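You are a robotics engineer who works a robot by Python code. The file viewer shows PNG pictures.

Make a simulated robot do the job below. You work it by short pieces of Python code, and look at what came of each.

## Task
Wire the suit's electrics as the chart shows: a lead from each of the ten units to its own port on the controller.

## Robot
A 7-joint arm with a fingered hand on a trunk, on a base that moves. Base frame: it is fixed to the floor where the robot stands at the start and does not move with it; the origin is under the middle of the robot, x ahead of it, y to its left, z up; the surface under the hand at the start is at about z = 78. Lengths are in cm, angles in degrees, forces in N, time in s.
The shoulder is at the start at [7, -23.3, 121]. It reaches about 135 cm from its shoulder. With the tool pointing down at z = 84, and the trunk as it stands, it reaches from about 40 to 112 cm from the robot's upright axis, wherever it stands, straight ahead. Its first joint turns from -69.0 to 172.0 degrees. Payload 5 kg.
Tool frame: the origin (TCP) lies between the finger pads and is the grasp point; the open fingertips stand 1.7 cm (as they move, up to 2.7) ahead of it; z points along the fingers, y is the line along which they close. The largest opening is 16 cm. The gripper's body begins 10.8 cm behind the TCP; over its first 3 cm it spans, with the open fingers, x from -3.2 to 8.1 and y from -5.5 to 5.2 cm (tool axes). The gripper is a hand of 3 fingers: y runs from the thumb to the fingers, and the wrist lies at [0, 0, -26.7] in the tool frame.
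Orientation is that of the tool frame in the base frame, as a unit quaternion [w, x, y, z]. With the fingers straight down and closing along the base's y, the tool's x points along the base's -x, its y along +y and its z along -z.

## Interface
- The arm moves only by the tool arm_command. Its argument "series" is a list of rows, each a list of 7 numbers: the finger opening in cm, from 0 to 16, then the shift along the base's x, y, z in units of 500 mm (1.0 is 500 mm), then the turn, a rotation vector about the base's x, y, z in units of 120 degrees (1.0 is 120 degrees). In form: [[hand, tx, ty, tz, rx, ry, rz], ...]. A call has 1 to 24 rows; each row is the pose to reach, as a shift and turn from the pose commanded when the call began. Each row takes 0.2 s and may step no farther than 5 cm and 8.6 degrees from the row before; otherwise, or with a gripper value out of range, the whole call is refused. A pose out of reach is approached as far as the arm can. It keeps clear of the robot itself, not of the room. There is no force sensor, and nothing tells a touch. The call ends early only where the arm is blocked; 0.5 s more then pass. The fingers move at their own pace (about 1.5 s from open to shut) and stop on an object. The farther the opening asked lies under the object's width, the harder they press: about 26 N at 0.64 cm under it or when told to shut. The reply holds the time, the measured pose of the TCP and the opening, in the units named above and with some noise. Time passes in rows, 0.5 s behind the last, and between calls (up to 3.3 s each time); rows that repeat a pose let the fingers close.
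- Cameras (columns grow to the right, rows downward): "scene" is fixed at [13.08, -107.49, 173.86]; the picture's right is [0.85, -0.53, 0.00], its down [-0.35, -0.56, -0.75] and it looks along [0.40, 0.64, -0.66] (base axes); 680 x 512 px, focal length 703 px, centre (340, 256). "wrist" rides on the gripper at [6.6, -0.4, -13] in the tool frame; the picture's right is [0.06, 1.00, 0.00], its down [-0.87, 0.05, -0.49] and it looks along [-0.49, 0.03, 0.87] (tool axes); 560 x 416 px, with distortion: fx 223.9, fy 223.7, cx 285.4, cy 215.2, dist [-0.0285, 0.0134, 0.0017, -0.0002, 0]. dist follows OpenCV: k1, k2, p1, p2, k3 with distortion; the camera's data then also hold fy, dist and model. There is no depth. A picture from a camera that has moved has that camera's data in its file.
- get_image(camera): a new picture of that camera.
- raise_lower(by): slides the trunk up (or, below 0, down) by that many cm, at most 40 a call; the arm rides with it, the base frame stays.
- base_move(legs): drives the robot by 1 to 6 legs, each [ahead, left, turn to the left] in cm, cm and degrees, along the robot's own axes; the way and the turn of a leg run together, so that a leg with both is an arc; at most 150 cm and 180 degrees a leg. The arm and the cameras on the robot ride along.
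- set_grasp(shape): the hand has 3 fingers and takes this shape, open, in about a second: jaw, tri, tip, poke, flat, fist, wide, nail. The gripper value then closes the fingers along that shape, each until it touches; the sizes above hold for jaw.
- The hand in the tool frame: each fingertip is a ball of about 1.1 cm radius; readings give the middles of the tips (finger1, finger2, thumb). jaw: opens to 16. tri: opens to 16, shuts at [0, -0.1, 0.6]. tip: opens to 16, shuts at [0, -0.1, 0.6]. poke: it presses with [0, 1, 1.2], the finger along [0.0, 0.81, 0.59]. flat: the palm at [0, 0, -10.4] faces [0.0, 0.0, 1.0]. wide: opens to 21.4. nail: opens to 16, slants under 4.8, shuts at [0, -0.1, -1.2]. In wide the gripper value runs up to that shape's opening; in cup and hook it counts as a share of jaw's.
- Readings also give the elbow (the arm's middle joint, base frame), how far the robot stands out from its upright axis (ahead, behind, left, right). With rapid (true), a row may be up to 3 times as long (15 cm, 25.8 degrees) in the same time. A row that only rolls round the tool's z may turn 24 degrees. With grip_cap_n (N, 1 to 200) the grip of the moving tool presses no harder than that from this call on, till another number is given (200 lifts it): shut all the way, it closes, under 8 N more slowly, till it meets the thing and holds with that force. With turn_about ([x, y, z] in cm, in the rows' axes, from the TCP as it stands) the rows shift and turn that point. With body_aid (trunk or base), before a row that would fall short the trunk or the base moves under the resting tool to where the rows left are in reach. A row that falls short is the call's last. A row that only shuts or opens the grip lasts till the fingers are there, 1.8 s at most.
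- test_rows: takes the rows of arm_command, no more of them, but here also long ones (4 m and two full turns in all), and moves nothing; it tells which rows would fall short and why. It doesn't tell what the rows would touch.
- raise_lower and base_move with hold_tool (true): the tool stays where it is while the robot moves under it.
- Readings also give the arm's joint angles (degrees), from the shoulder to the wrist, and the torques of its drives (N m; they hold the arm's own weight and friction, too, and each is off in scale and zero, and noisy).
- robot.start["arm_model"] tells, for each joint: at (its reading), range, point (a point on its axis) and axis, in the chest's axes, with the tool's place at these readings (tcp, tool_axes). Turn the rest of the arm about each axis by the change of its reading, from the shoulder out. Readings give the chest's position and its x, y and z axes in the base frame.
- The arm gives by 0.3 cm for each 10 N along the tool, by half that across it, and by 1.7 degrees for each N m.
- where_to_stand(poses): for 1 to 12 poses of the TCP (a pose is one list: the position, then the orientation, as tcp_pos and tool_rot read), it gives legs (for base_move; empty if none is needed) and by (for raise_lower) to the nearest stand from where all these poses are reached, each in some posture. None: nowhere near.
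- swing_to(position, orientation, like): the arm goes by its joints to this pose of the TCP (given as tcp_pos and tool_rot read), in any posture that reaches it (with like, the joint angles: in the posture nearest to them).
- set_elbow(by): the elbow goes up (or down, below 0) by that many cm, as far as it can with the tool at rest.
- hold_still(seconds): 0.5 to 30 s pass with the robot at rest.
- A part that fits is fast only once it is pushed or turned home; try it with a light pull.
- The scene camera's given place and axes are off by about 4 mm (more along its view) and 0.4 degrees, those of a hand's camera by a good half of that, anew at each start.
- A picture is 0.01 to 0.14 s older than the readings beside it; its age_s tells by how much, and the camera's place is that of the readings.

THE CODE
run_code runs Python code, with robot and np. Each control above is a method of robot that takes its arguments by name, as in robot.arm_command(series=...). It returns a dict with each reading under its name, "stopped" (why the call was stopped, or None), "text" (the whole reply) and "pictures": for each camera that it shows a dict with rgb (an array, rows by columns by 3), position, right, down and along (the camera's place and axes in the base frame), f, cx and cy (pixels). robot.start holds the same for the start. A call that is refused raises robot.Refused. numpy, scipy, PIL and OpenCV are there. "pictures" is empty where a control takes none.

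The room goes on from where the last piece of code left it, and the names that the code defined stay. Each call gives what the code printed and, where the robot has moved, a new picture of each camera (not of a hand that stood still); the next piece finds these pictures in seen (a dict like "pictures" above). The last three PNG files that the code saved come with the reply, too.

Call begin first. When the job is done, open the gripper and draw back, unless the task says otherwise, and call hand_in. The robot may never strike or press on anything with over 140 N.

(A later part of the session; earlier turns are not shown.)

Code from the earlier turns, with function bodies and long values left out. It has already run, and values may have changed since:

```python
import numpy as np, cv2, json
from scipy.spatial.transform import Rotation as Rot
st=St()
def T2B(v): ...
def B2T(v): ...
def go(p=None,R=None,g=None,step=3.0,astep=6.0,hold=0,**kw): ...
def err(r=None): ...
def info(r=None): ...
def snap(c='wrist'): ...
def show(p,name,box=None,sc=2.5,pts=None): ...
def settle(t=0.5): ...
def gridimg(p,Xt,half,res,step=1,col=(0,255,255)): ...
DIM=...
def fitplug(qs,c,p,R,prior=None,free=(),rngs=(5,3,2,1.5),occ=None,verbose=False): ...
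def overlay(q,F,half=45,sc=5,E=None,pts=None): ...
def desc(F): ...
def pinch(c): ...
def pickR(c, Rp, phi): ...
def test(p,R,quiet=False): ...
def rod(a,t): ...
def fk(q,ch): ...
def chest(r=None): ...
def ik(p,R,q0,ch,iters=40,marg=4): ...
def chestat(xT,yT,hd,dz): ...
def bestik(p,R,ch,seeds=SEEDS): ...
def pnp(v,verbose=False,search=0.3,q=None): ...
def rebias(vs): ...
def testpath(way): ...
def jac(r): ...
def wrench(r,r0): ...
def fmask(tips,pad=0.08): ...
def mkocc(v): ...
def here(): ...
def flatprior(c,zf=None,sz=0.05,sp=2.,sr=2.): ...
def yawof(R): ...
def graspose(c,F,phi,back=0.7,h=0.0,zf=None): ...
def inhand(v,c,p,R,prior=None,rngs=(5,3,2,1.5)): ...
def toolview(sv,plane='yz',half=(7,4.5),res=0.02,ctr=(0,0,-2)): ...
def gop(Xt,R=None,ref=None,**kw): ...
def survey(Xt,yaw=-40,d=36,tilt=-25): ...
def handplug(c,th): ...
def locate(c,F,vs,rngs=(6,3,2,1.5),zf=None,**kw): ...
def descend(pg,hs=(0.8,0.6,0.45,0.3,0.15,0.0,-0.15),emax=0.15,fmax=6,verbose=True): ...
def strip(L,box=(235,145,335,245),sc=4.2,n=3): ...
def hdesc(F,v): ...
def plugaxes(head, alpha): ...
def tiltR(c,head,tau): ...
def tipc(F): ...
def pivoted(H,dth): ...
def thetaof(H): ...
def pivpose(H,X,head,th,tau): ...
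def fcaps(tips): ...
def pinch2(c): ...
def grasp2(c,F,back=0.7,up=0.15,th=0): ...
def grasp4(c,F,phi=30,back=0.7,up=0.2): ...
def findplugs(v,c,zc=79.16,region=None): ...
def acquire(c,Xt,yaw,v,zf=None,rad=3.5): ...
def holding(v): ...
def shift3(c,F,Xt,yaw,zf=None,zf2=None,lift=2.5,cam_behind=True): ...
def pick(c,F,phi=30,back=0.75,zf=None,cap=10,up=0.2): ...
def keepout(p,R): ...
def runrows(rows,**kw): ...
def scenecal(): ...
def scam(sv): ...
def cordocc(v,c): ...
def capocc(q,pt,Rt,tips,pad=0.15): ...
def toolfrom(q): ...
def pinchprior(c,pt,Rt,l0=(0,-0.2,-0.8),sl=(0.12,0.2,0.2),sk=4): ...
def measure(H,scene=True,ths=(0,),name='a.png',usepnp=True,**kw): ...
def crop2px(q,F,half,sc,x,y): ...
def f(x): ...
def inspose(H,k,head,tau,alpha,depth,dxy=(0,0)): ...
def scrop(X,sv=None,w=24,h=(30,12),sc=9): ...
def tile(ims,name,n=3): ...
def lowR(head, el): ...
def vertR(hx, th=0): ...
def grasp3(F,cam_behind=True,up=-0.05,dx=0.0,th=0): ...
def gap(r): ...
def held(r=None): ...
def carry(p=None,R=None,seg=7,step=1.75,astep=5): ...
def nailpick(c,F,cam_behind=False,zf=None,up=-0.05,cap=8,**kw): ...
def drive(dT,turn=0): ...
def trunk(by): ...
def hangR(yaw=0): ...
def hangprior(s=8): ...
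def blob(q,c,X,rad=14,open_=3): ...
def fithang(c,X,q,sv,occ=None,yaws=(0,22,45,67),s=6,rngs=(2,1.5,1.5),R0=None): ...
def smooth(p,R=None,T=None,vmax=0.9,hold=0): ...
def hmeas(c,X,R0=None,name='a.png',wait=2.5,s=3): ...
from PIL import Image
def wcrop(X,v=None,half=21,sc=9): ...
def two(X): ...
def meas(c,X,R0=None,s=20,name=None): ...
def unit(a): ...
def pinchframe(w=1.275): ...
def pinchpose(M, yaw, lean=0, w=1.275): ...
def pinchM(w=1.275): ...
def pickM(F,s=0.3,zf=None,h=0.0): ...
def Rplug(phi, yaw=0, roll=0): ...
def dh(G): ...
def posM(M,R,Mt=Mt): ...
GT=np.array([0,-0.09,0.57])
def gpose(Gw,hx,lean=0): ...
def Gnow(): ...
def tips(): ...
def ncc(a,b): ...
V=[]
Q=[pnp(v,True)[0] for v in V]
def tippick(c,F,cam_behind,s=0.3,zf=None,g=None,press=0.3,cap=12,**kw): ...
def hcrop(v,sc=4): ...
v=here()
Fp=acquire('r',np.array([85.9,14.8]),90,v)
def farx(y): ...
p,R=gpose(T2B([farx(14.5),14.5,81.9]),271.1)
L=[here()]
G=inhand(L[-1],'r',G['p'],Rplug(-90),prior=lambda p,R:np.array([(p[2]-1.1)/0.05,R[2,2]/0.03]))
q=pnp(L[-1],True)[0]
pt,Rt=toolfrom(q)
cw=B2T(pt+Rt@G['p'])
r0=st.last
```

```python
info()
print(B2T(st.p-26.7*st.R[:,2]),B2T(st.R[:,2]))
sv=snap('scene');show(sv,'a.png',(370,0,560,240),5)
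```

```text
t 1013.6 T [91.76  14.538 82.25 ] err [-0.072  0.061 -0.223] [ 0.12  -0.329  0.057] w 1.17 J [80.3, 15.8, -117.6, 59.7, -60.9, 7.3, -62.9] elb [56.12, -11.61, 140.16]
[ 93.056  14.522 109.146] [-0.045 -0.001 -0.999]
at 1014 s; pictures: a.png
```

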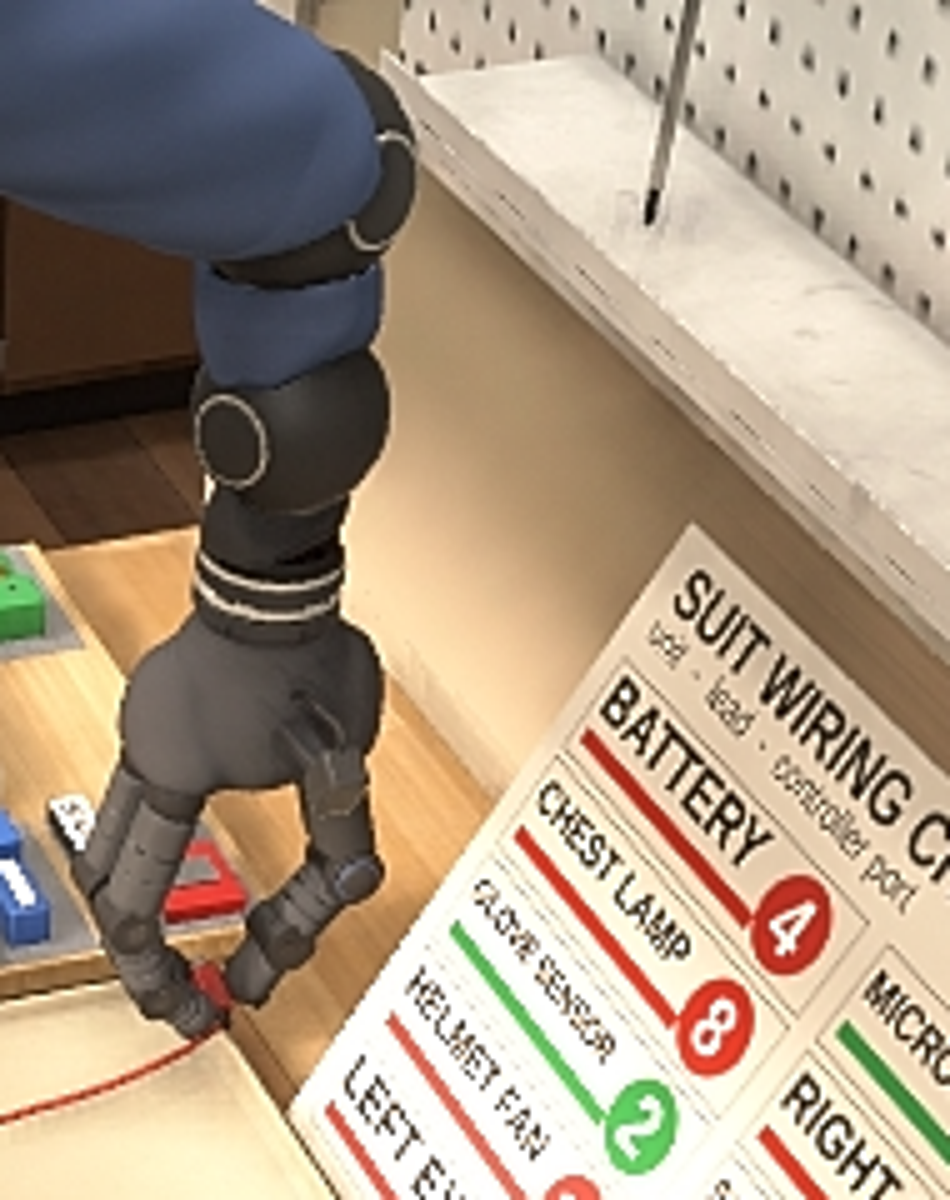

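```python
def rotW(axT,deg): return Rot.from_rotvec(T2B(axT)*np.radians(deg)).as_matrix()
def about(Rw,Gw=None,Gt=None):
    Gt=GT if Gt is None else Gt;Gw=(st.p+st.R@Gt) if Gw is None else Gw;R=Rw@st.R;return Gw-R@Gt,R
go(*about(rotW([0,1,0],-3.5)));go(st.p+T2B([0.3,0,0]));v=here();L=[v]
q=pnp(v,True)[0];pt,Rt=toolfrom(q);cw=B2T(pt+Rt@G['p']);print('plug',cw,'rim',farx(cw[1]))
go(st.p+T2B([farx(cw[1])-cw[0],0,0]));r0=st.last
for z in (81.2,80.95,80.7,80.45):
    go(st.p+[0,0,z-Gnow()[2]],step=0.3);L.append(here());print(z,'ez %.2f Fz %.1f'%(err()[0][2],wrench(st.last,r0)[2]),tips())
tile([hcrop(v) for v in L],'a.png',3)
```

```text
pnp 2 rot [ 0.001 -0.073 -0.088] shift [ 0.018  0.024 -0.007] res 0.02531977821836051
plug [91.971 14.689 81.292] rim 91.90591258411558
81.2 ez -0.08 Fz 2.6 [[1.51, 1.81, 0.61], [-1.48, 1.55, 0.57], [0.0, -1.46, 0.39]]
80.95 ez 0.00 Fz 1.3 [[1.51, 1.81, 0.61], [-1.48, 1.55, 0.57], [0.0, -1.46, 0.39]]
80.7 ez 0.03 Fz 0.9 [[1.51, 1.81, 0.61], [-1.48, 1.55, 0.57], [0.0, -1.46, 0.39]]
80.45 ez -0.03 Fz 5.1 [[1.47, 1.85, 0.5], [-1.48, 1.55, 0.57], [0.0, -1.46, 0.39]]
at 1020 s; pictures: scene, wrist, a.png
```

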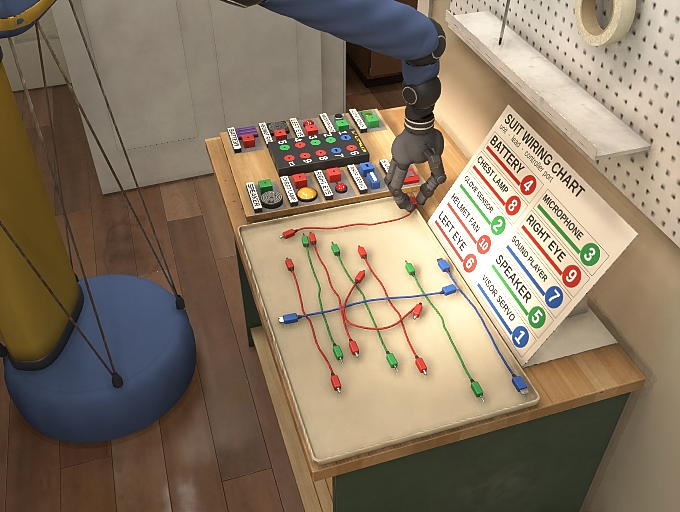

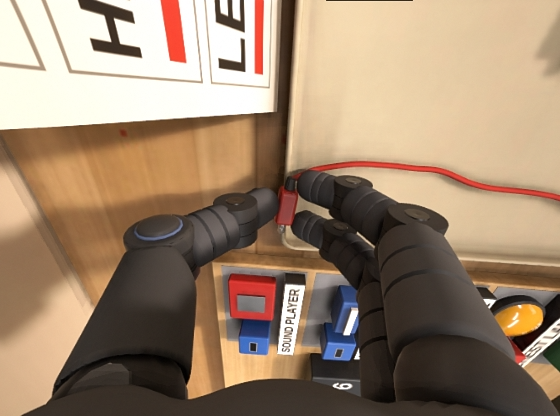

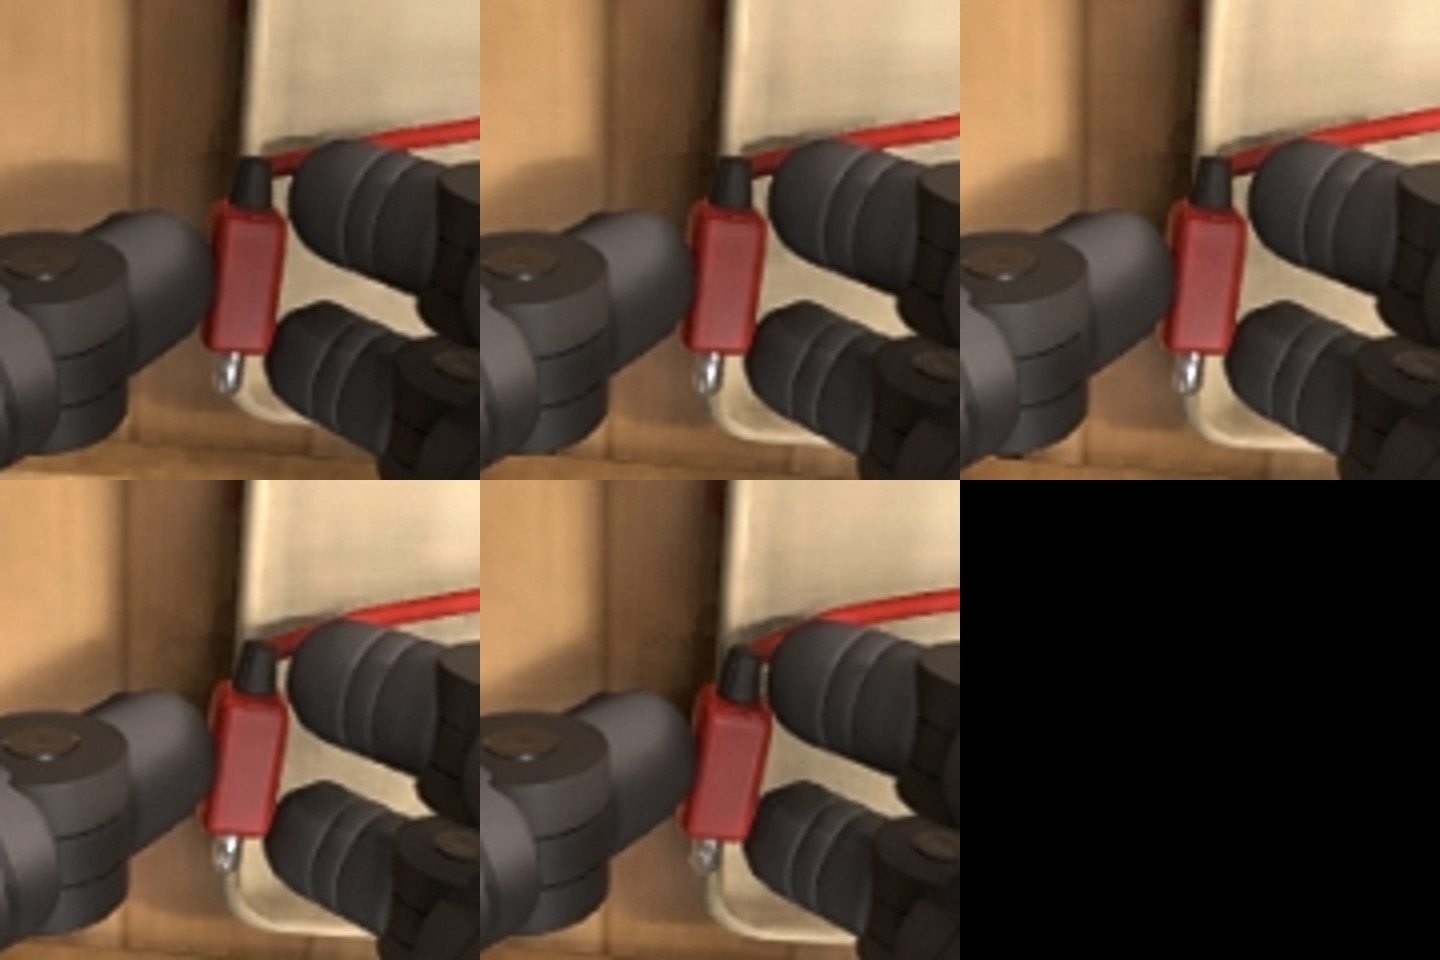

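```python
go(g=0,hold=3,grip_cap_n=7);v=here();print(tips());L=[v]
go(st.p+[0,0,-0.15]);v=here();L.append(v);print(tips(),'ez %.2f Fz %.1f'%(err()[0][2],wrench(st.last,r0)[2]))
G=inhand(v,'r',np.array([-0.3,0.1,0.7]),Rplug(-90));print(dh(G))
tile([hcrop(v) for v in L]+[overlay(G['q'],G,60,4),scrop(Gnow(),w=24,h=(24,24),sc=10)],'a.png',2)
```

```text
[[1.5, 1.7, 0.41], [-1.48, 1.55, 0.57], [0.04, -1.39, 0.45]]
[[1.5, 1.7, 0.41], [-1.5, 1.44, 0.58], [0.04, -1.39, 0.45]] ez 0.18 Fz 7.1
c [-0.4   0.22  0.98] ax [-0.99 -0.14 -0.05] phi -93 x [-0.14  0.99 -0.01] tip [-2.41 -0.06  0.89] n [58] mad 0.05
at 1022 s; pictures: scene, wrist, a.png
```

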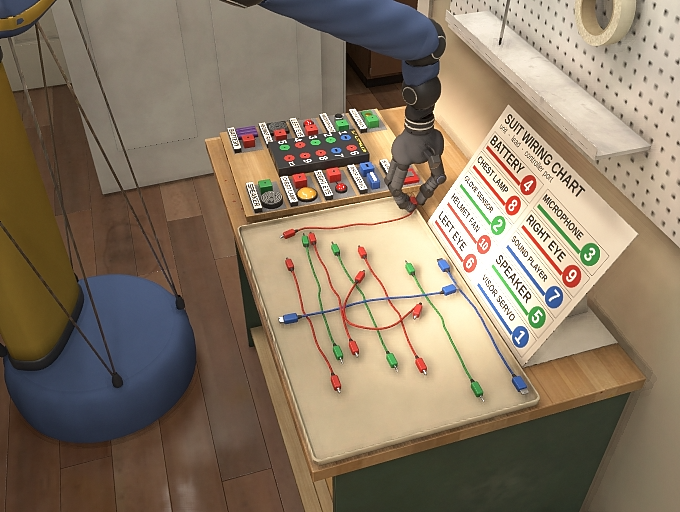

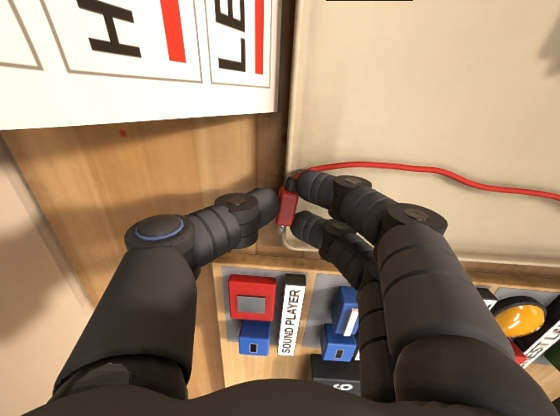

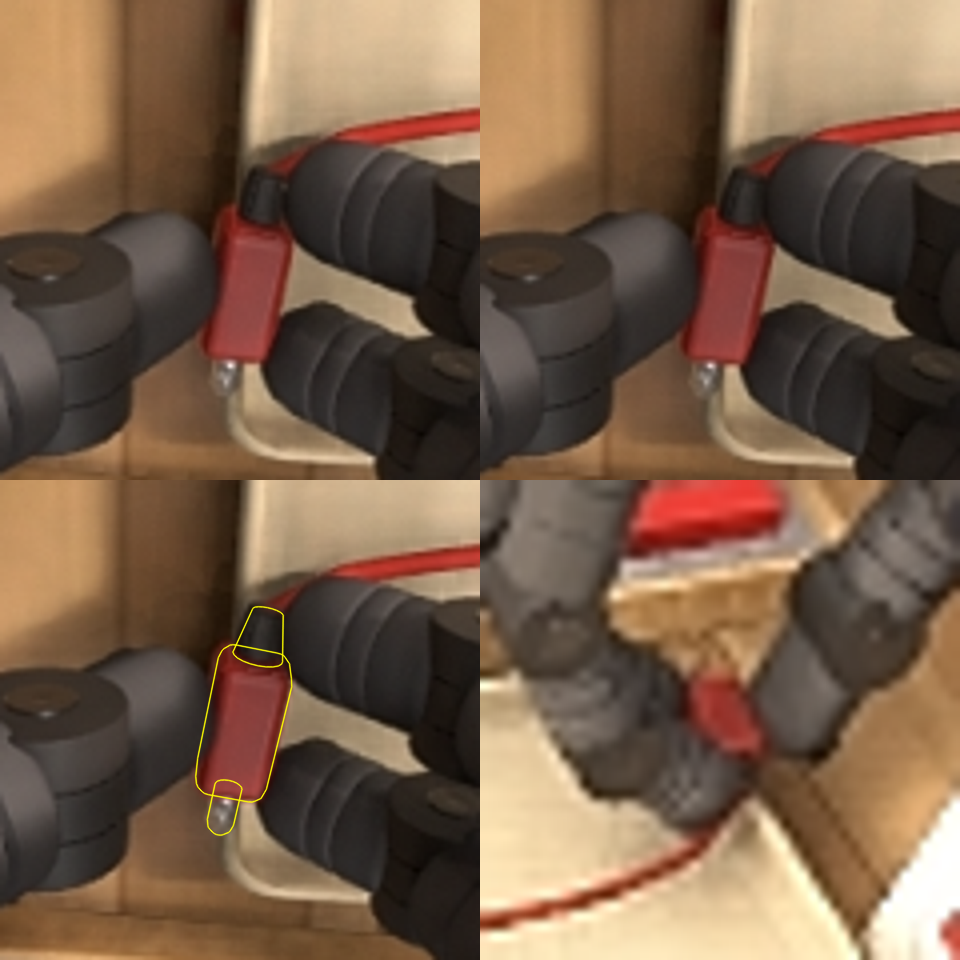

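```python
go(st.p+[0,0,1.8],step=0.5,grip_cap_n=5);L=[here()];print(tips())
go(*gpose(T2B([86,14,82]),288),step=1.2,astep=4);L.append(here());print(tips())
G=inhand(L[-1],'r',np.array([-0.3,0.1,0.7]),Rplug(-80));print(dh(G))
tile([hcrop(v) for v in L]+[overlay(G['q'],G,60,4),scrop(Gnow(),w=24,h=(24,24),sc=10)],'a.png',2)
```

```text
[[1.54, 1.79, 0.55], [-1.55, 1.53, 0.63], [-0.06, -1.56, 0.5]]
[[1.54, 1.79, 0.55], [-1.55, 1.53, 0.63], [-0.06, -1.56, 0.5]]
c [-0.27  0.19  0.82] ax [-0.99 -0.14  0.  ] phi -90 x [-0.14  0.99  0.03] tip [-2.28 -0.09  0.82] n [70] mad 0.03
at 1027 s; pictures: scene, wrist, a.png
```

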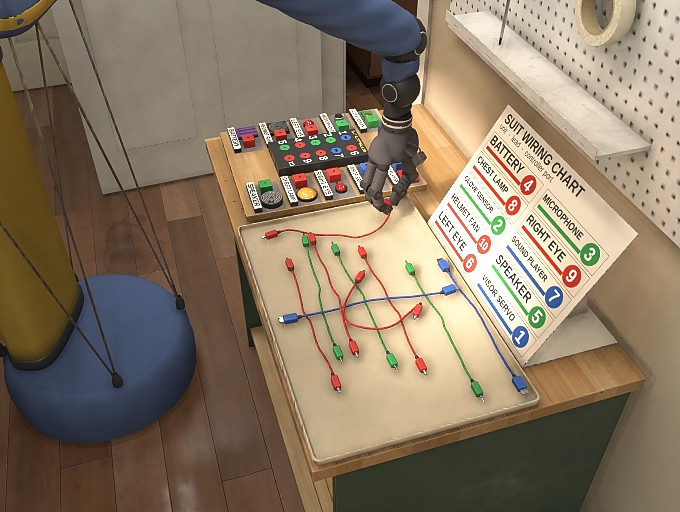

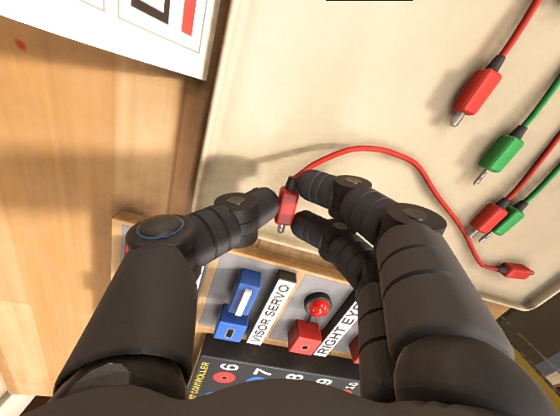

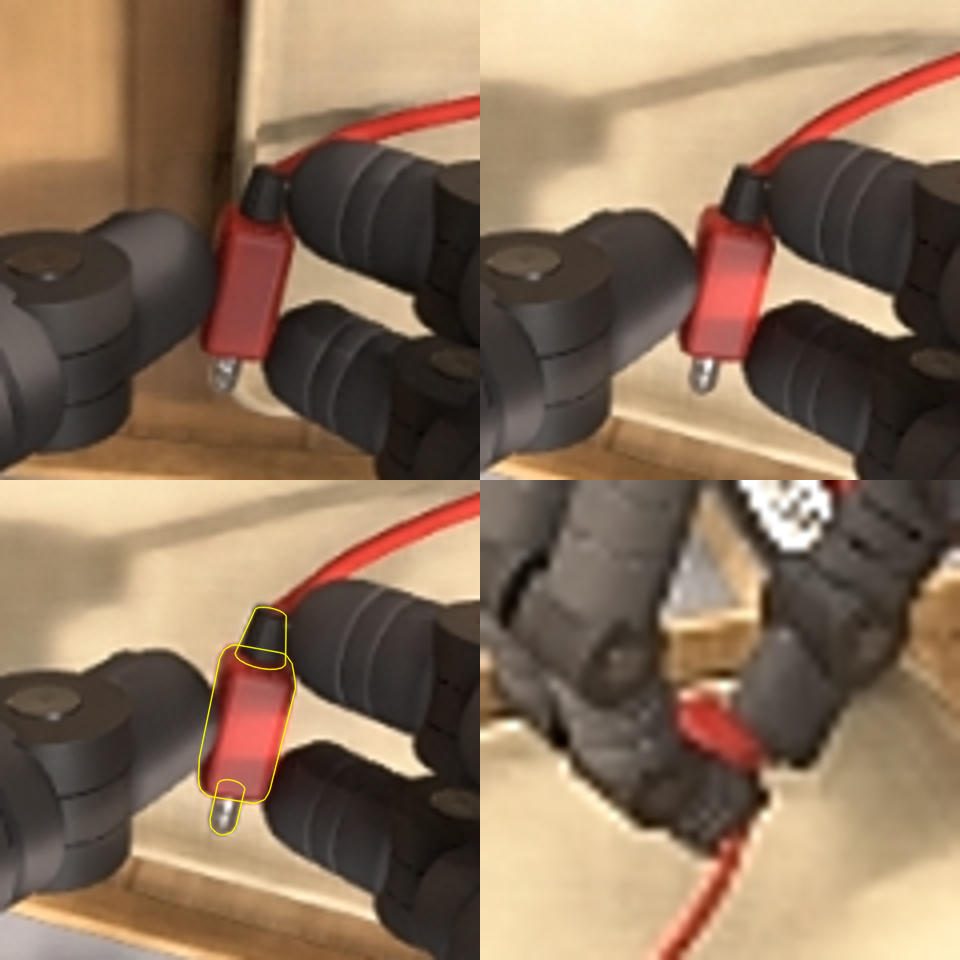

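```python
def heldt(r=None): return max(gap(r or st.last))>2.4
go(*gpose(T2B([84,15,87.5]),288),step=1.2,astep=4);assert heldt()
go(*gpose(T2B([70,28,87.5]),240),step=1.5,astep=4);assert heldt()
go(*gpose(T2B([61.5,38,86]),205),step=1.5,astep=4);assert heldt()
go(*gpose(T2B([61.5,38,82.6]),205),step=1);v=here();print(tips())
q=pnp(v,True)[0];q.pop('f32',None);pt,Rt=toolfrom(q);sv=scam(snap('scene'))
G=inhand(v,'r',np.array([-0.3,0.1,0.7]),Rplug(-80));print(dh(G))
tile([hcrop(v),overlay(G['q'],G,60,4),scrop(Gnow(),w=24,h=(24,24),sc=10)],'a.png',3)
Image.fromarray(gridimg(q,[65,38,82.5],(4,6.5),0.02)).save('b.png')
```

```text
[[1.54, 1.79, 0.55], [-1.55, 1.53, 0.63], [-0.06, -1.56, 0.5]]
pnp 6 rot [-0.043 -0.012 -0.109] shift [-0.031  0.009 -0.024] res 0.033470984205699494
c [-0.35  0.2   0.98] ax [-0.99 -0.14 -0.02] phi -91 x [-0.14  0.99  0.01] tip [-2.35 -0.09  0.94] n [67] mad 0.05
at 1036 s; pictures: scene, wrist, a.png, b.png
```

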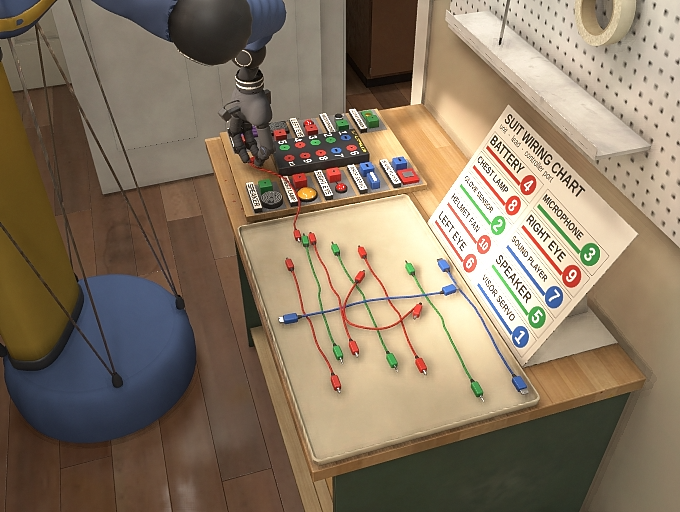

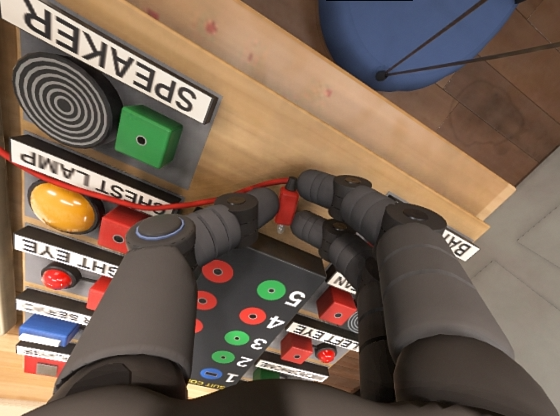

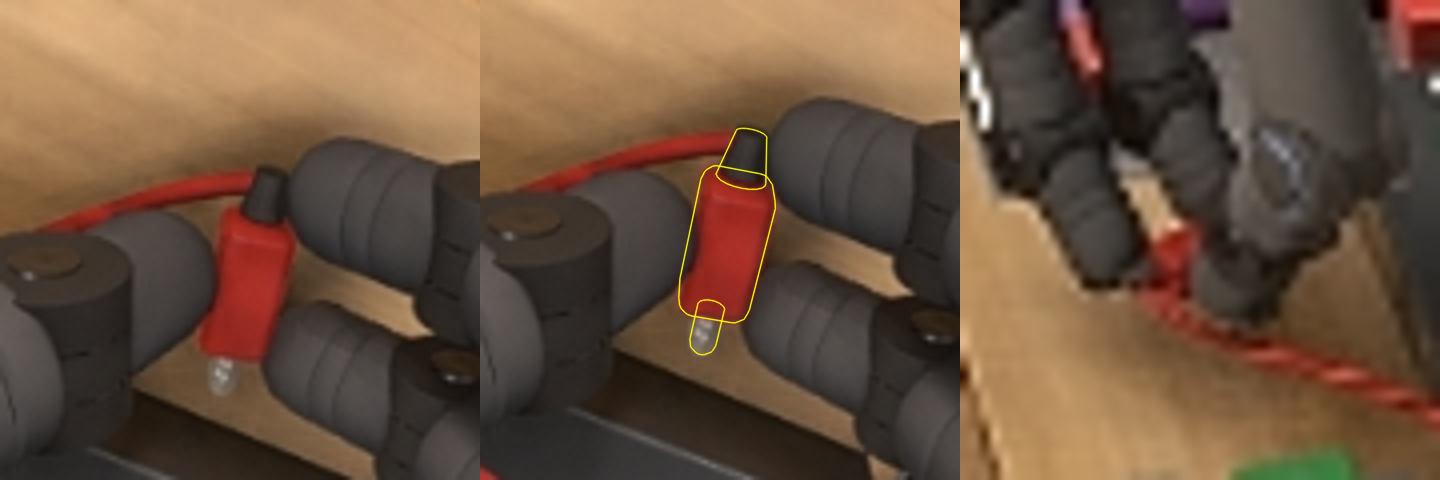

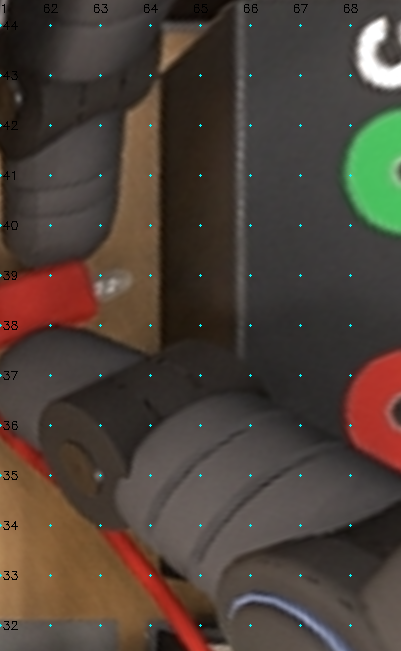

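```python
PV=np.array([-0.06,-0.09,0.5]);TW=T2B([65.72-0.25,38.8,82.0])
def arcp(th,rad,TW,sg=-1): return TW-st.R@(PV+rad*np.array([sg*np.cos(np.radians(th)),0,np.sin(np.radians(th))]))
go(arcp(10,2.9,TW),step=0.6,grip_cap_n=3);L=[here()];r0=st.last
for th,rad in ((10,2.3),(14,2.15),(25,2.1),(35,2.1),(45,2.1)):
    go(arcp(th,rad,TW),step=0.2);L.append(here());print(th,rad,tips(),wrench(st.last,r0).round(1))
    if not heldt(): break
tile([hcrop(v) for v in L],'a.png',3)
```

```text
10 2.3 [[1.54, 1.79, 0.55], [-1.55, 1.53, 0.63], [-0.06, -1.56, 0.5]] [0.3 0.5 0. ]
14 2.15 [[1.54, 1.79, 0.55], [-1.55, 1.53, 0.63], [-0.06, -1.56, 0.5]] [-0.7  0.2  1. ]
25 2.1 [[1.54, 1.79, 0.55], [-1.55, 1.53, 0.63], [-0.06, -1.56, 0.5]] [-3.2 -1.5 -1.4]
35 2.1 [[1.54, 1.79, 0.55], [-1.55, 1.53, 0.63], [-0.06, -1.56, 0.5]] [-3.5 -0.3  2.1]
45 2.1 [[1.47, 1.4, 0.66], [-1.54, 1.23, 0.63], [-0.09, -1.12, 0.43]] [-0.6 -1.  -0.7]
at 1044 s; pictures: scene, wrist, a.png
```

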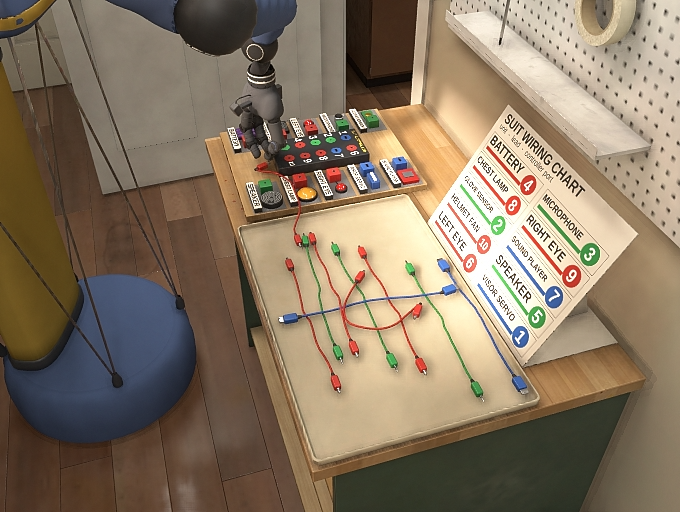

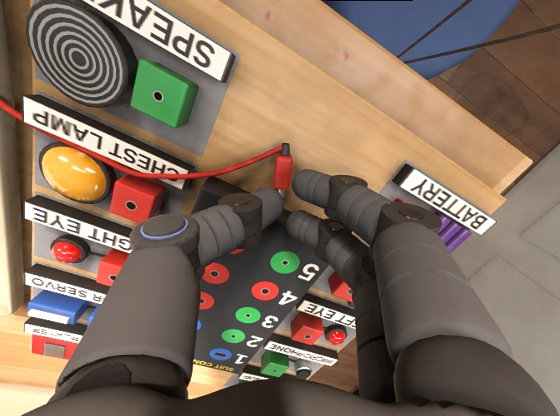

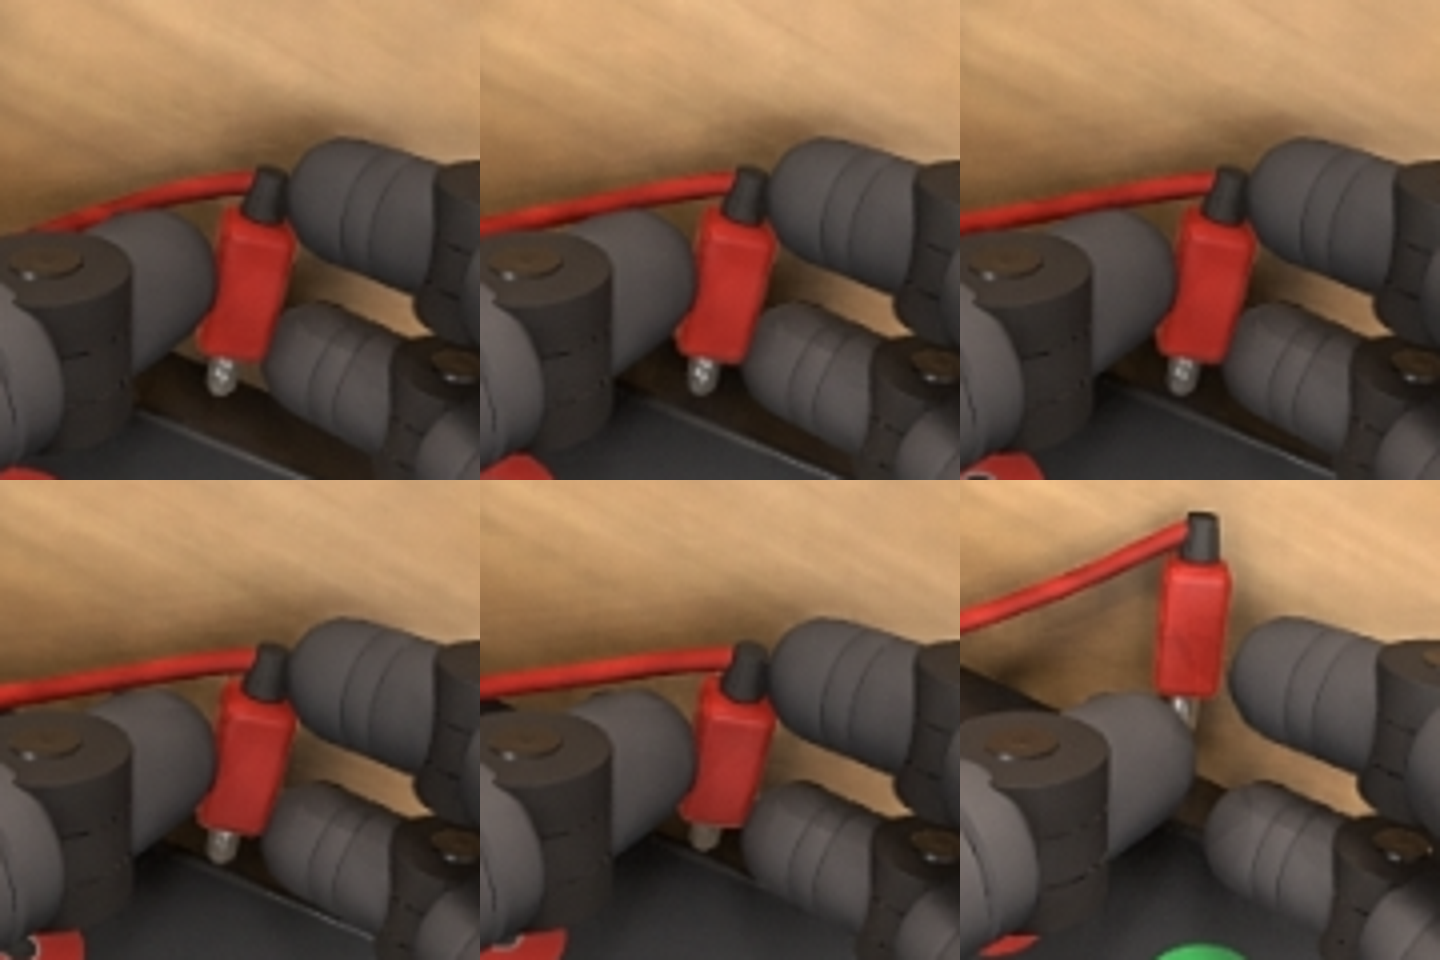

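```python
go(st.p+T2B([-1,0,3]),g=4,grip_cap_n=12);go(T2B([64,39,87]),vertR(200,0));v1=here();q1=pnp(v1,True)[0]
go(T2B([67,41,88]),vertR(270,0),g=7);v2=here();q2=pnp(v2,True)[0]
go(T2B([71,43,88]),vertR(180,0));v3=here();q3=pnp(v3,True)[0]
Image.fromarray(np.hstack([gridimg(q,[65,39,82.5],(4.5,8),0.02) for q in (q1,q2,q3)])).save('a.png')
ZB=79.8
print(findplugs(v3,'r',ZB+0.64,(62.5,38,5)))
Fp=acquire('r',np.array([62.5,38]),25,v3,zf=ZB)
Fp=fitplug([q1,q2,q3],'r',Fp['p'],Fp['R'],prior=flatprior('r',ZB,sz=0.5),rngs=(3,2,1.5),occ=[mkocc(v) for v in (v1,v2,v3)]);print(desc(Fp))
```

```text
pnp 9 rot [-0.022  0.108 -0.056] shift [-0.075 -0.019 -0.048] res 0.03080679763468118
pnp 10 rot [-0.171 -0.143 -0.128] shift [-0.091 -0.038 -0.076] res 0.042705747750268586
pnp 9 rot [-0.053 -0.026 -0.043] shift [-0.053 -0.007 -0.054] res 0.047255535881310116
[(array([62.754, 37.407]), np.float64(-156.02564249125098))]
c [62.807 37.487 80.472] yaw 22.7 pitch 0.9 roll 2.1 n [139] mad 0.08
c [62.786 37.499 80.548] yaw 22.6 pitch -0.3 roll 0.3 n [107, 107, 143] mad 0.08
at 1053 s; pictures: scene, wrist, a.png
```

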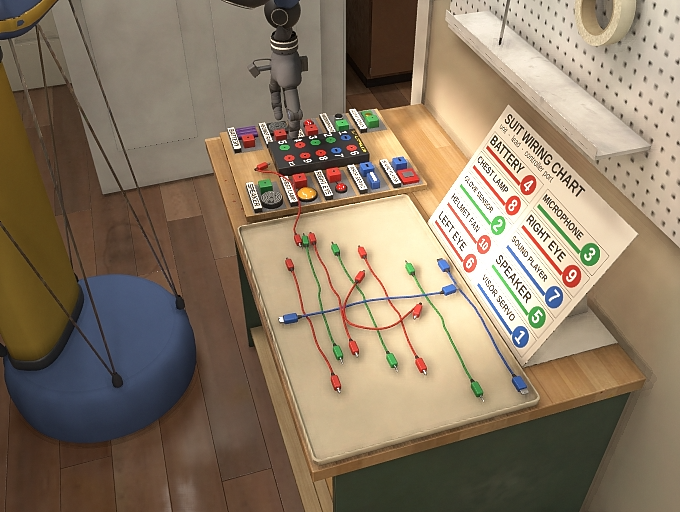

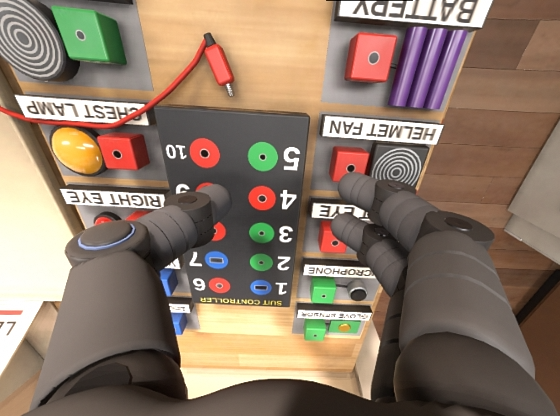

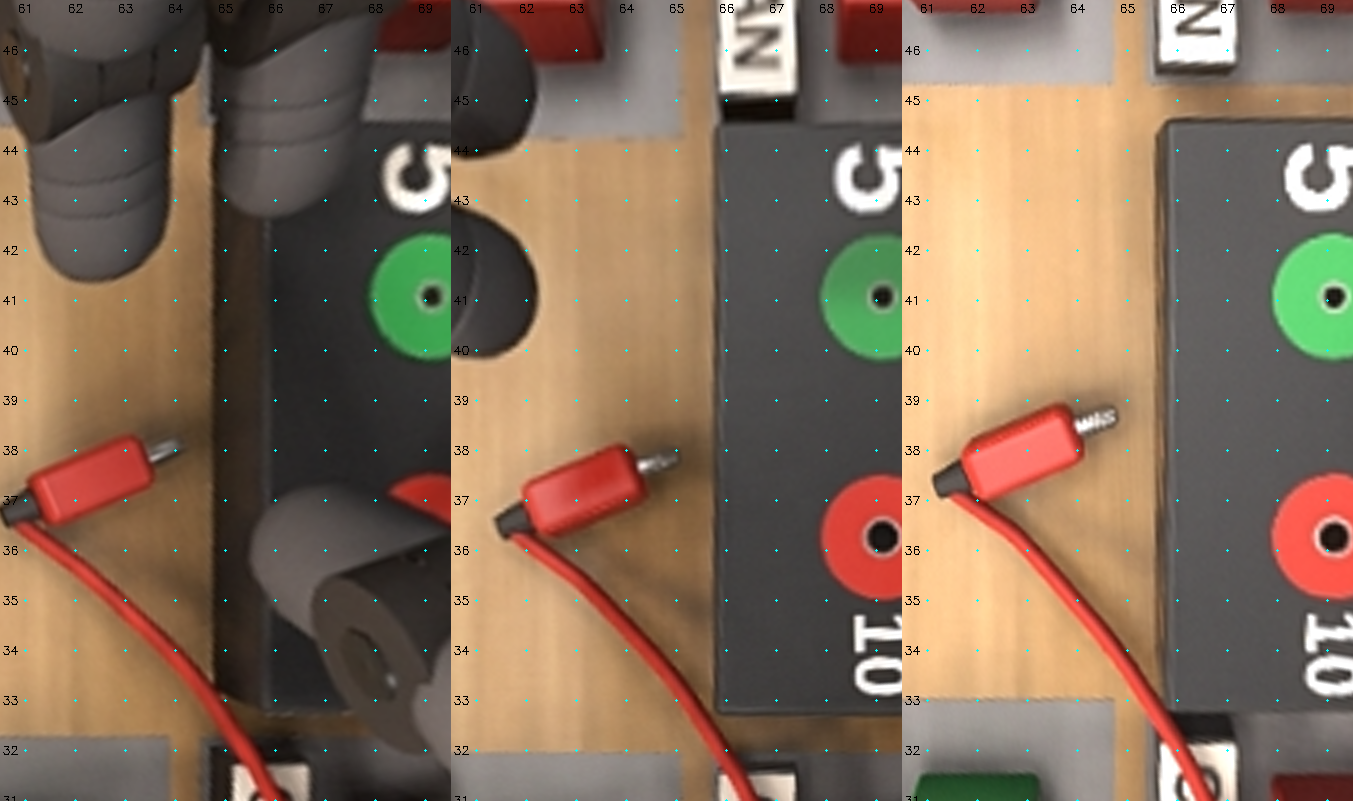

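```python
ZB=79.9
def shape(s,g):
    r=robot.set_grasp(shape=s);st.g=16;st.last=r;st.shape=s;go(g=g,hold=2,grip_cap_n=20)
def nailpick2(c,F,cam_behind=True,zf=None,up=-0.05,cap=8,dx=0.0,th=0,**kw):
    pg,Rg=grasp3(F,cam_behind,up,dx,th);go(pg+[0,0,3],Rg,g=DIM[c]['w']+1.1,hold=1,astep=5);v=here();F=locate(c,F,[v],rngs=(3,2,1.5),zf=zf,**kw)
    pg,Rg=grasp3(F,cam_behind,up,dx,th);go(pg,Rg,step=0.7);L=[here()];go(g=0,hold=4,grip_cap_n=cap);L.append(here());print(tips());go(st.p+[0,0,2],step=0.6);L.append(here())
    print(tips());return L
go(T2B([63,38,92]),vertR(200,0));shape('nail',2.4)
L=nailpick2('r',Fp,True,ZB,dx=0.55)
settle(2);L.append(here());print(tips())
G=inhand(L[-1],'r',np.array([-0.55,-0.2,0.2]),Rplug(-90));print(dh(G))
tile([show(v,None,(225,150,345,270),4) for v in L]+[overlay(G['q'],G,60,4),scrop(st.p,w=24,h=(24,24),sc=10)],'a.png',3)
```

```text
c [62.85  37.483 80.559] yaw 23.0 pitch -0.2 roll 0.3 n [127] mad 0.12
[[1.51, 1.03, -1.04], [-1.53, 1.15, -1.15], [-0.01, -1.73, -1.31]]
[[1.45, 0.61, -1.34], [-1.5, 1.23, -1.05], [0.09, -1.71, -1.32]]
[[1.45, 0.61, -1.34], [-1.5, 1.23, -1.05], [0.09, -1.71, -1.32]]
c [ 2.02 -0.48 -4.42] ax [-0.02 -0.18 -0.98] phi -179 x [-0.92  0.39 -0.05] tip [ 1.98 -0.85 -6.41] n [29] mad 0.04
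at 1069 s; pictures: scene, wrist, a.png
```

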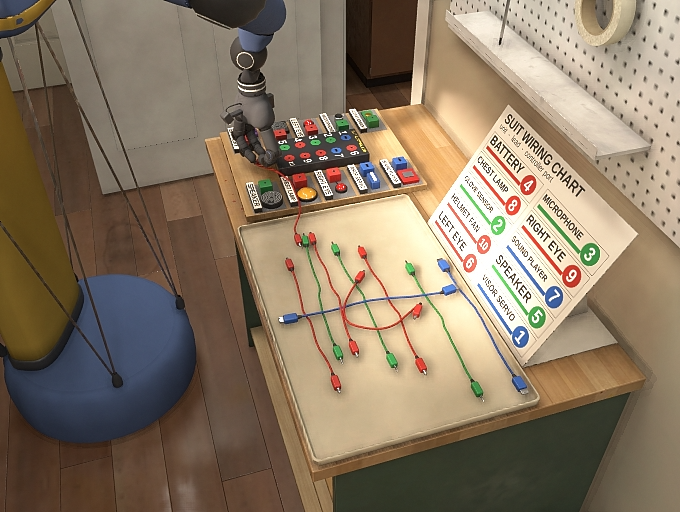

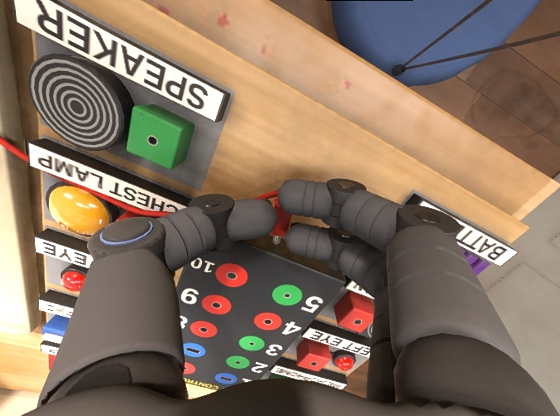

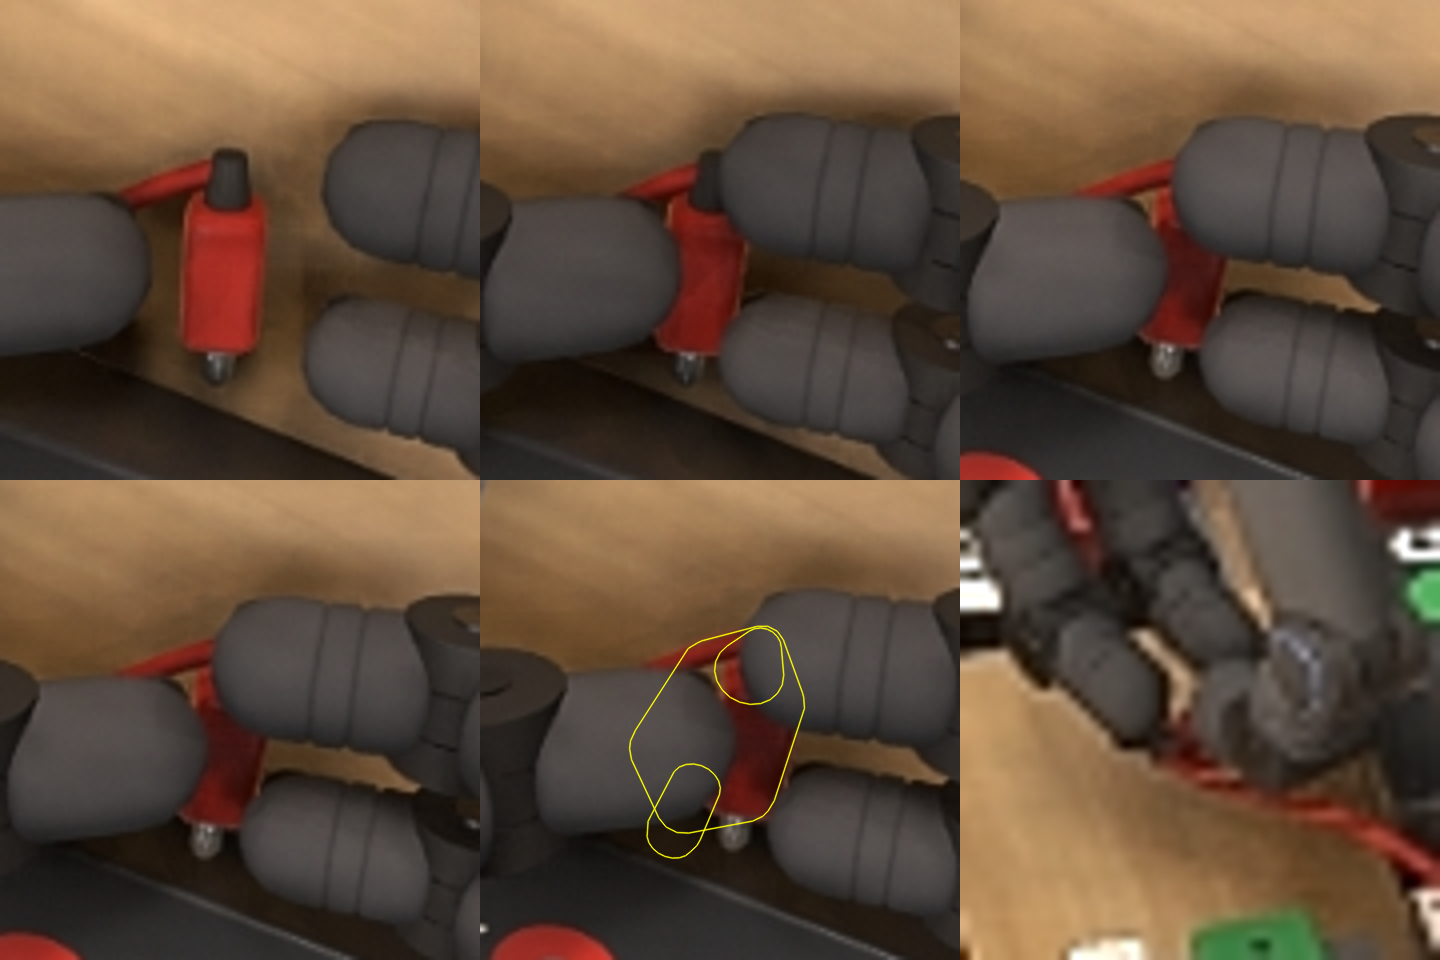

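```python
am=robot.start['arm_model'];print({k:(v if k!='joints' else [(j['range']) for j in v]) for k,v in am.items()} if isinstance(am,dict) else am)
P0=T2B([70,36,90])
way=[(T2B([63,37.5,90]),st.R),(P0,vertR(150,0)),(P0,vertR(95,0)),(T2B([74,36,90]),rotW([0,1,0],-40)@vertR(80,0)),(T2B([78,36,89]),lowR(0,30)),(T2B([83,36.3,87]),lowR(0,13))]
testpath(way)
```

```text
{'at': [119.3, 28.81, -102.0, 110.06, -83.73, 24.59, 79.92], 'range': [[-66.0, 170.0], [-23.0, 147.0], [-147.0, 147.0], [2.0, 144.0], [-84.0, 84.0], [-115.0, 115.0], [-172.0, 172.0]], 'point': [[6.45, -14.15, 0.13], [6.45, -22.95, 0.15], [19.29, -31.04, 7.46], [51.19, -46.71, 24.7], [63.88, -6.15, 21.94], [67.81, -6.88, 13.41], [67.86, -6.91, 7.91]], 'axis': [[0.0, -1.0, 0.0031], [0.4933, -0.0027, -0.8699], [0.7622, -0.4806, 0.4337], [-0.3954, 0.1849, 0.8997], [0.8918, -0.1573, 0.4242], [0.1755, 0.9845, -0.0038], [0.0082, -0.0054, -1.0]], 'slides': [False, False, False, False, False, False, False], 'tcp': [68.03, -7.03, -13.26], 'tool_axes': [[-1.0, 0.0004, -0.0082], [0.0005, 1.0, -0.0054], [0.0082, -0.0054, -1.0]]}
would fall short: row 5, 6 (row 5: joint 3 at its end (1 is at the shoulder); short by 0.3 cm and 22.0 degrees; another posture of the arm reaches the last pose; with body_aid the robot looks for a place from which the rows are in reach)
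fingertips at the last pose, as now bent (base frame): [[88.6, 12.4, 88.7], [88.0, 11.9, 85.7], [88.9, 14.6, 87.2]]
at 1069 s; pictures: scene, wrist
```

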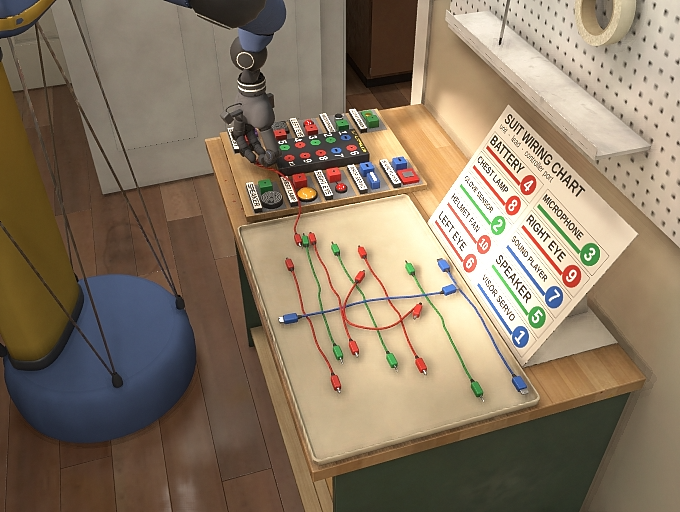

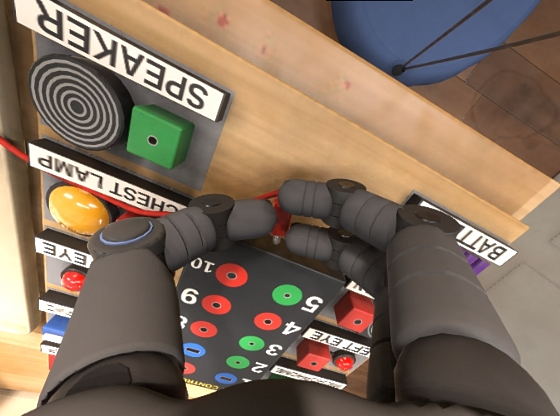

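```python
info()
A=T2B([63,37.5,90]);Pe=T2B([83,36.3,87])
ways={'via0':[(A,st.R),(P0,vertR(270,0)),(P0,vertR(359,0)),(T2B([76,36,90]),vertR(0,-40)),(Pe,lowR(0,13))],
 'via270':[(A,st.R),(P0,vertR(270,0)),(T2B([76,36,90]),rotW([0,1,0],-50)@vertR(270,0)),(T2B([78,36,90]),rotW([0,1,0],-60)@vertR(330,0)),(Pe,lowR(0,13))],
 'via90':[(A,st.R),(P0,vertR(150,0)),(P0,vertR(95,0)),(T2B([78,36,90]),rotW([0,1,0],-65)@vertR(95,0)),(T2B([82,36,89]),rotW([0,1,0],-75)@vertR(50,0)),(Pe,lowR(0,13))],
 'via180':[(A,st.R),(T2B([76,36,91]),vertR(180,40)),(T2B([80,36,90]),rotW([0,1,0],-65)@vertR(95,0)),(T2B([82,36,89]),rotW([0,1,0],-75)@vertR(50,0)),(Pe,lowR(0,13))]}
for k,w in ways.items(): print(k);print(testpath(w))
for hd in (-30,0,30,60,90): print(hd,bestik(Pe,lowR(hd,13),chest()))
```

```text
t 1068.8 T [62.268 37.278 82.26 ] err [-0.057 -0.07  -0.049] [-0.45  -0.144  0.102] w 0.27 J [77.3, 20.5, -118.2, 109.6, -62.7, -22.3, 44.1] elb [51.89, -14.21, 137.78]
via0
would fall short: row 5 (row 5: joint 3, 7 at its end (1 is at the shoulder); short by 3.7 cm and 25.0 degrees; another posture of the arm reaches the last pose; with body_aid the robot looks for a place from which the rows are in reach)
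fingertips at the last pose, as now bent (base frame): [[88.6, 12.4, 88.7], [88.0, 11.9, 85.7], [88.9, 14.6, 87.2]]
False
via270
would fall short: row 5 (row 5: joint 3, 7 at its end (1 is at the shoulder); short by 4.6 cm and 30.0 degrees; another posture of the arm reaches the last pose; with body_aid the robot looks for a place from which the rows are in reach)
fingertips at the last pose, as now bent (base frame): [[88.6, 12.4, 88.7], [88.0, 11.9, 85.7], [88.9, 14.6, 87.2]]
False
via90
would fall short: row 6 (row 6: joint 3, 5 at its end (1 is at the shoulder); short by 0.3 cm and 58.0 degrees; another posture of the arm reaches the last pose; with body_aid the robot looks for a place from which the rows are in reach)
fingertips at the last pose, as now bent (base frame): [[88.6, 12.4, 88.7], [88.0, 11.9, 85.7], [88.9, 14.6, 87.2]]
False
via180
would fall short: row 5 (row 5: joint 3, 5 at its end (1 is at the shoulder); short by 0.3 cm and 58.0 degrees; another posture of the arm reaches the last pose; with body_aid the robot looks for a place from which the rows are in reach)
fingertips at the last pose, as now bent (base frame): [[88.6, 12.4, 88.7], [88.0, 11.9, 85.7], [88.9, 14.6, 87.2]]
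False
-30 (np.float64(21.886816148632533), array([  3.87 ,   2.855, -52.042,  90.92 ,  62.113, -17.742,  91.373]), array([[ 24.115,  36.422, 151.164],
       [ 19.055,  29.222, 151.172],
       [ 19.504,  27.881, 134.386],
       [ 24.139,  25.835,  95.211],
       [ 64.864,  37.934,  92.222],
       [ 71.485,  31.278,  93.   ],
       [ 75.238,  27.453,  91.758]]))
0 (np.float64(43.662185318996876), array([  5.164,  21.459, -51.34 , 100.338,  27.64 , -18.777, 107.392]), array([[ 24.115,  36.422, 151.164],
       [ 19.055,  29.222, 151.172],
       [ 16.672,  23.365, 135.559],
       [ 14.664,  10.522,  98.258],
       [ 55.41 ,  21.327,  92.186],
       [ 64.652,  19.693,  93.   ],
       [ 69.814,  18.256,  91.759]]))
30 (np.float64(47.19258993775158), array([ 10.636,  30.182, -43.926,  96.807, -10.434,  -2.054, 117.945]), array([[ 24.115,  36.422, 151.164],
       [ 19.055,  29.222, 151.171],
       [ 16.393,  20.744, 136.862],
       [ 13.841,   1.123, 102.674],
       [ 55.617,   3.786,  94.826],
       [ 64.527,   6.243,  93.   ],
       [ 69.716,   7.578,  91.759]]))
60 (np.float64(51.91608986579032), array([ 30.244,  34.322, -57.046,  82.29 , -32.084,  24.428, 118.227]), array([[ 24.115,  36.422, 151.164],
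       [ 19.055,  29.222, 151.168],
       [ 19.34 ,  17.421, 139.153],
       [ 23.67 ,  -9.529, 110.602],
       [ 64.437,  -9.464,  98.273],
       [ 71.144,  -5.469,  93.001],
       [ 74.971,  -1.719,  91.76 ]]))
90 (np.float64(27.507744681086365), array([ 53.767,  24.248, -81.911,  55.635, -56.492,  54.849,  96.994]), array([[ 24.115,  36.422, 151.164],
       [ 19.055,  29.222, 151.166],
       [ 25.228,  16.443, 142.092],
       [ 42.843, -11.5  , 120.43 ],
       [ 80.871, -15.487, 101.671],
       [ 82.733, -12.305,  93.002],
       [ 84.17 ,  -7.143,  91.76 ]]))
at 1069 s; pictures: scene, wrist
```

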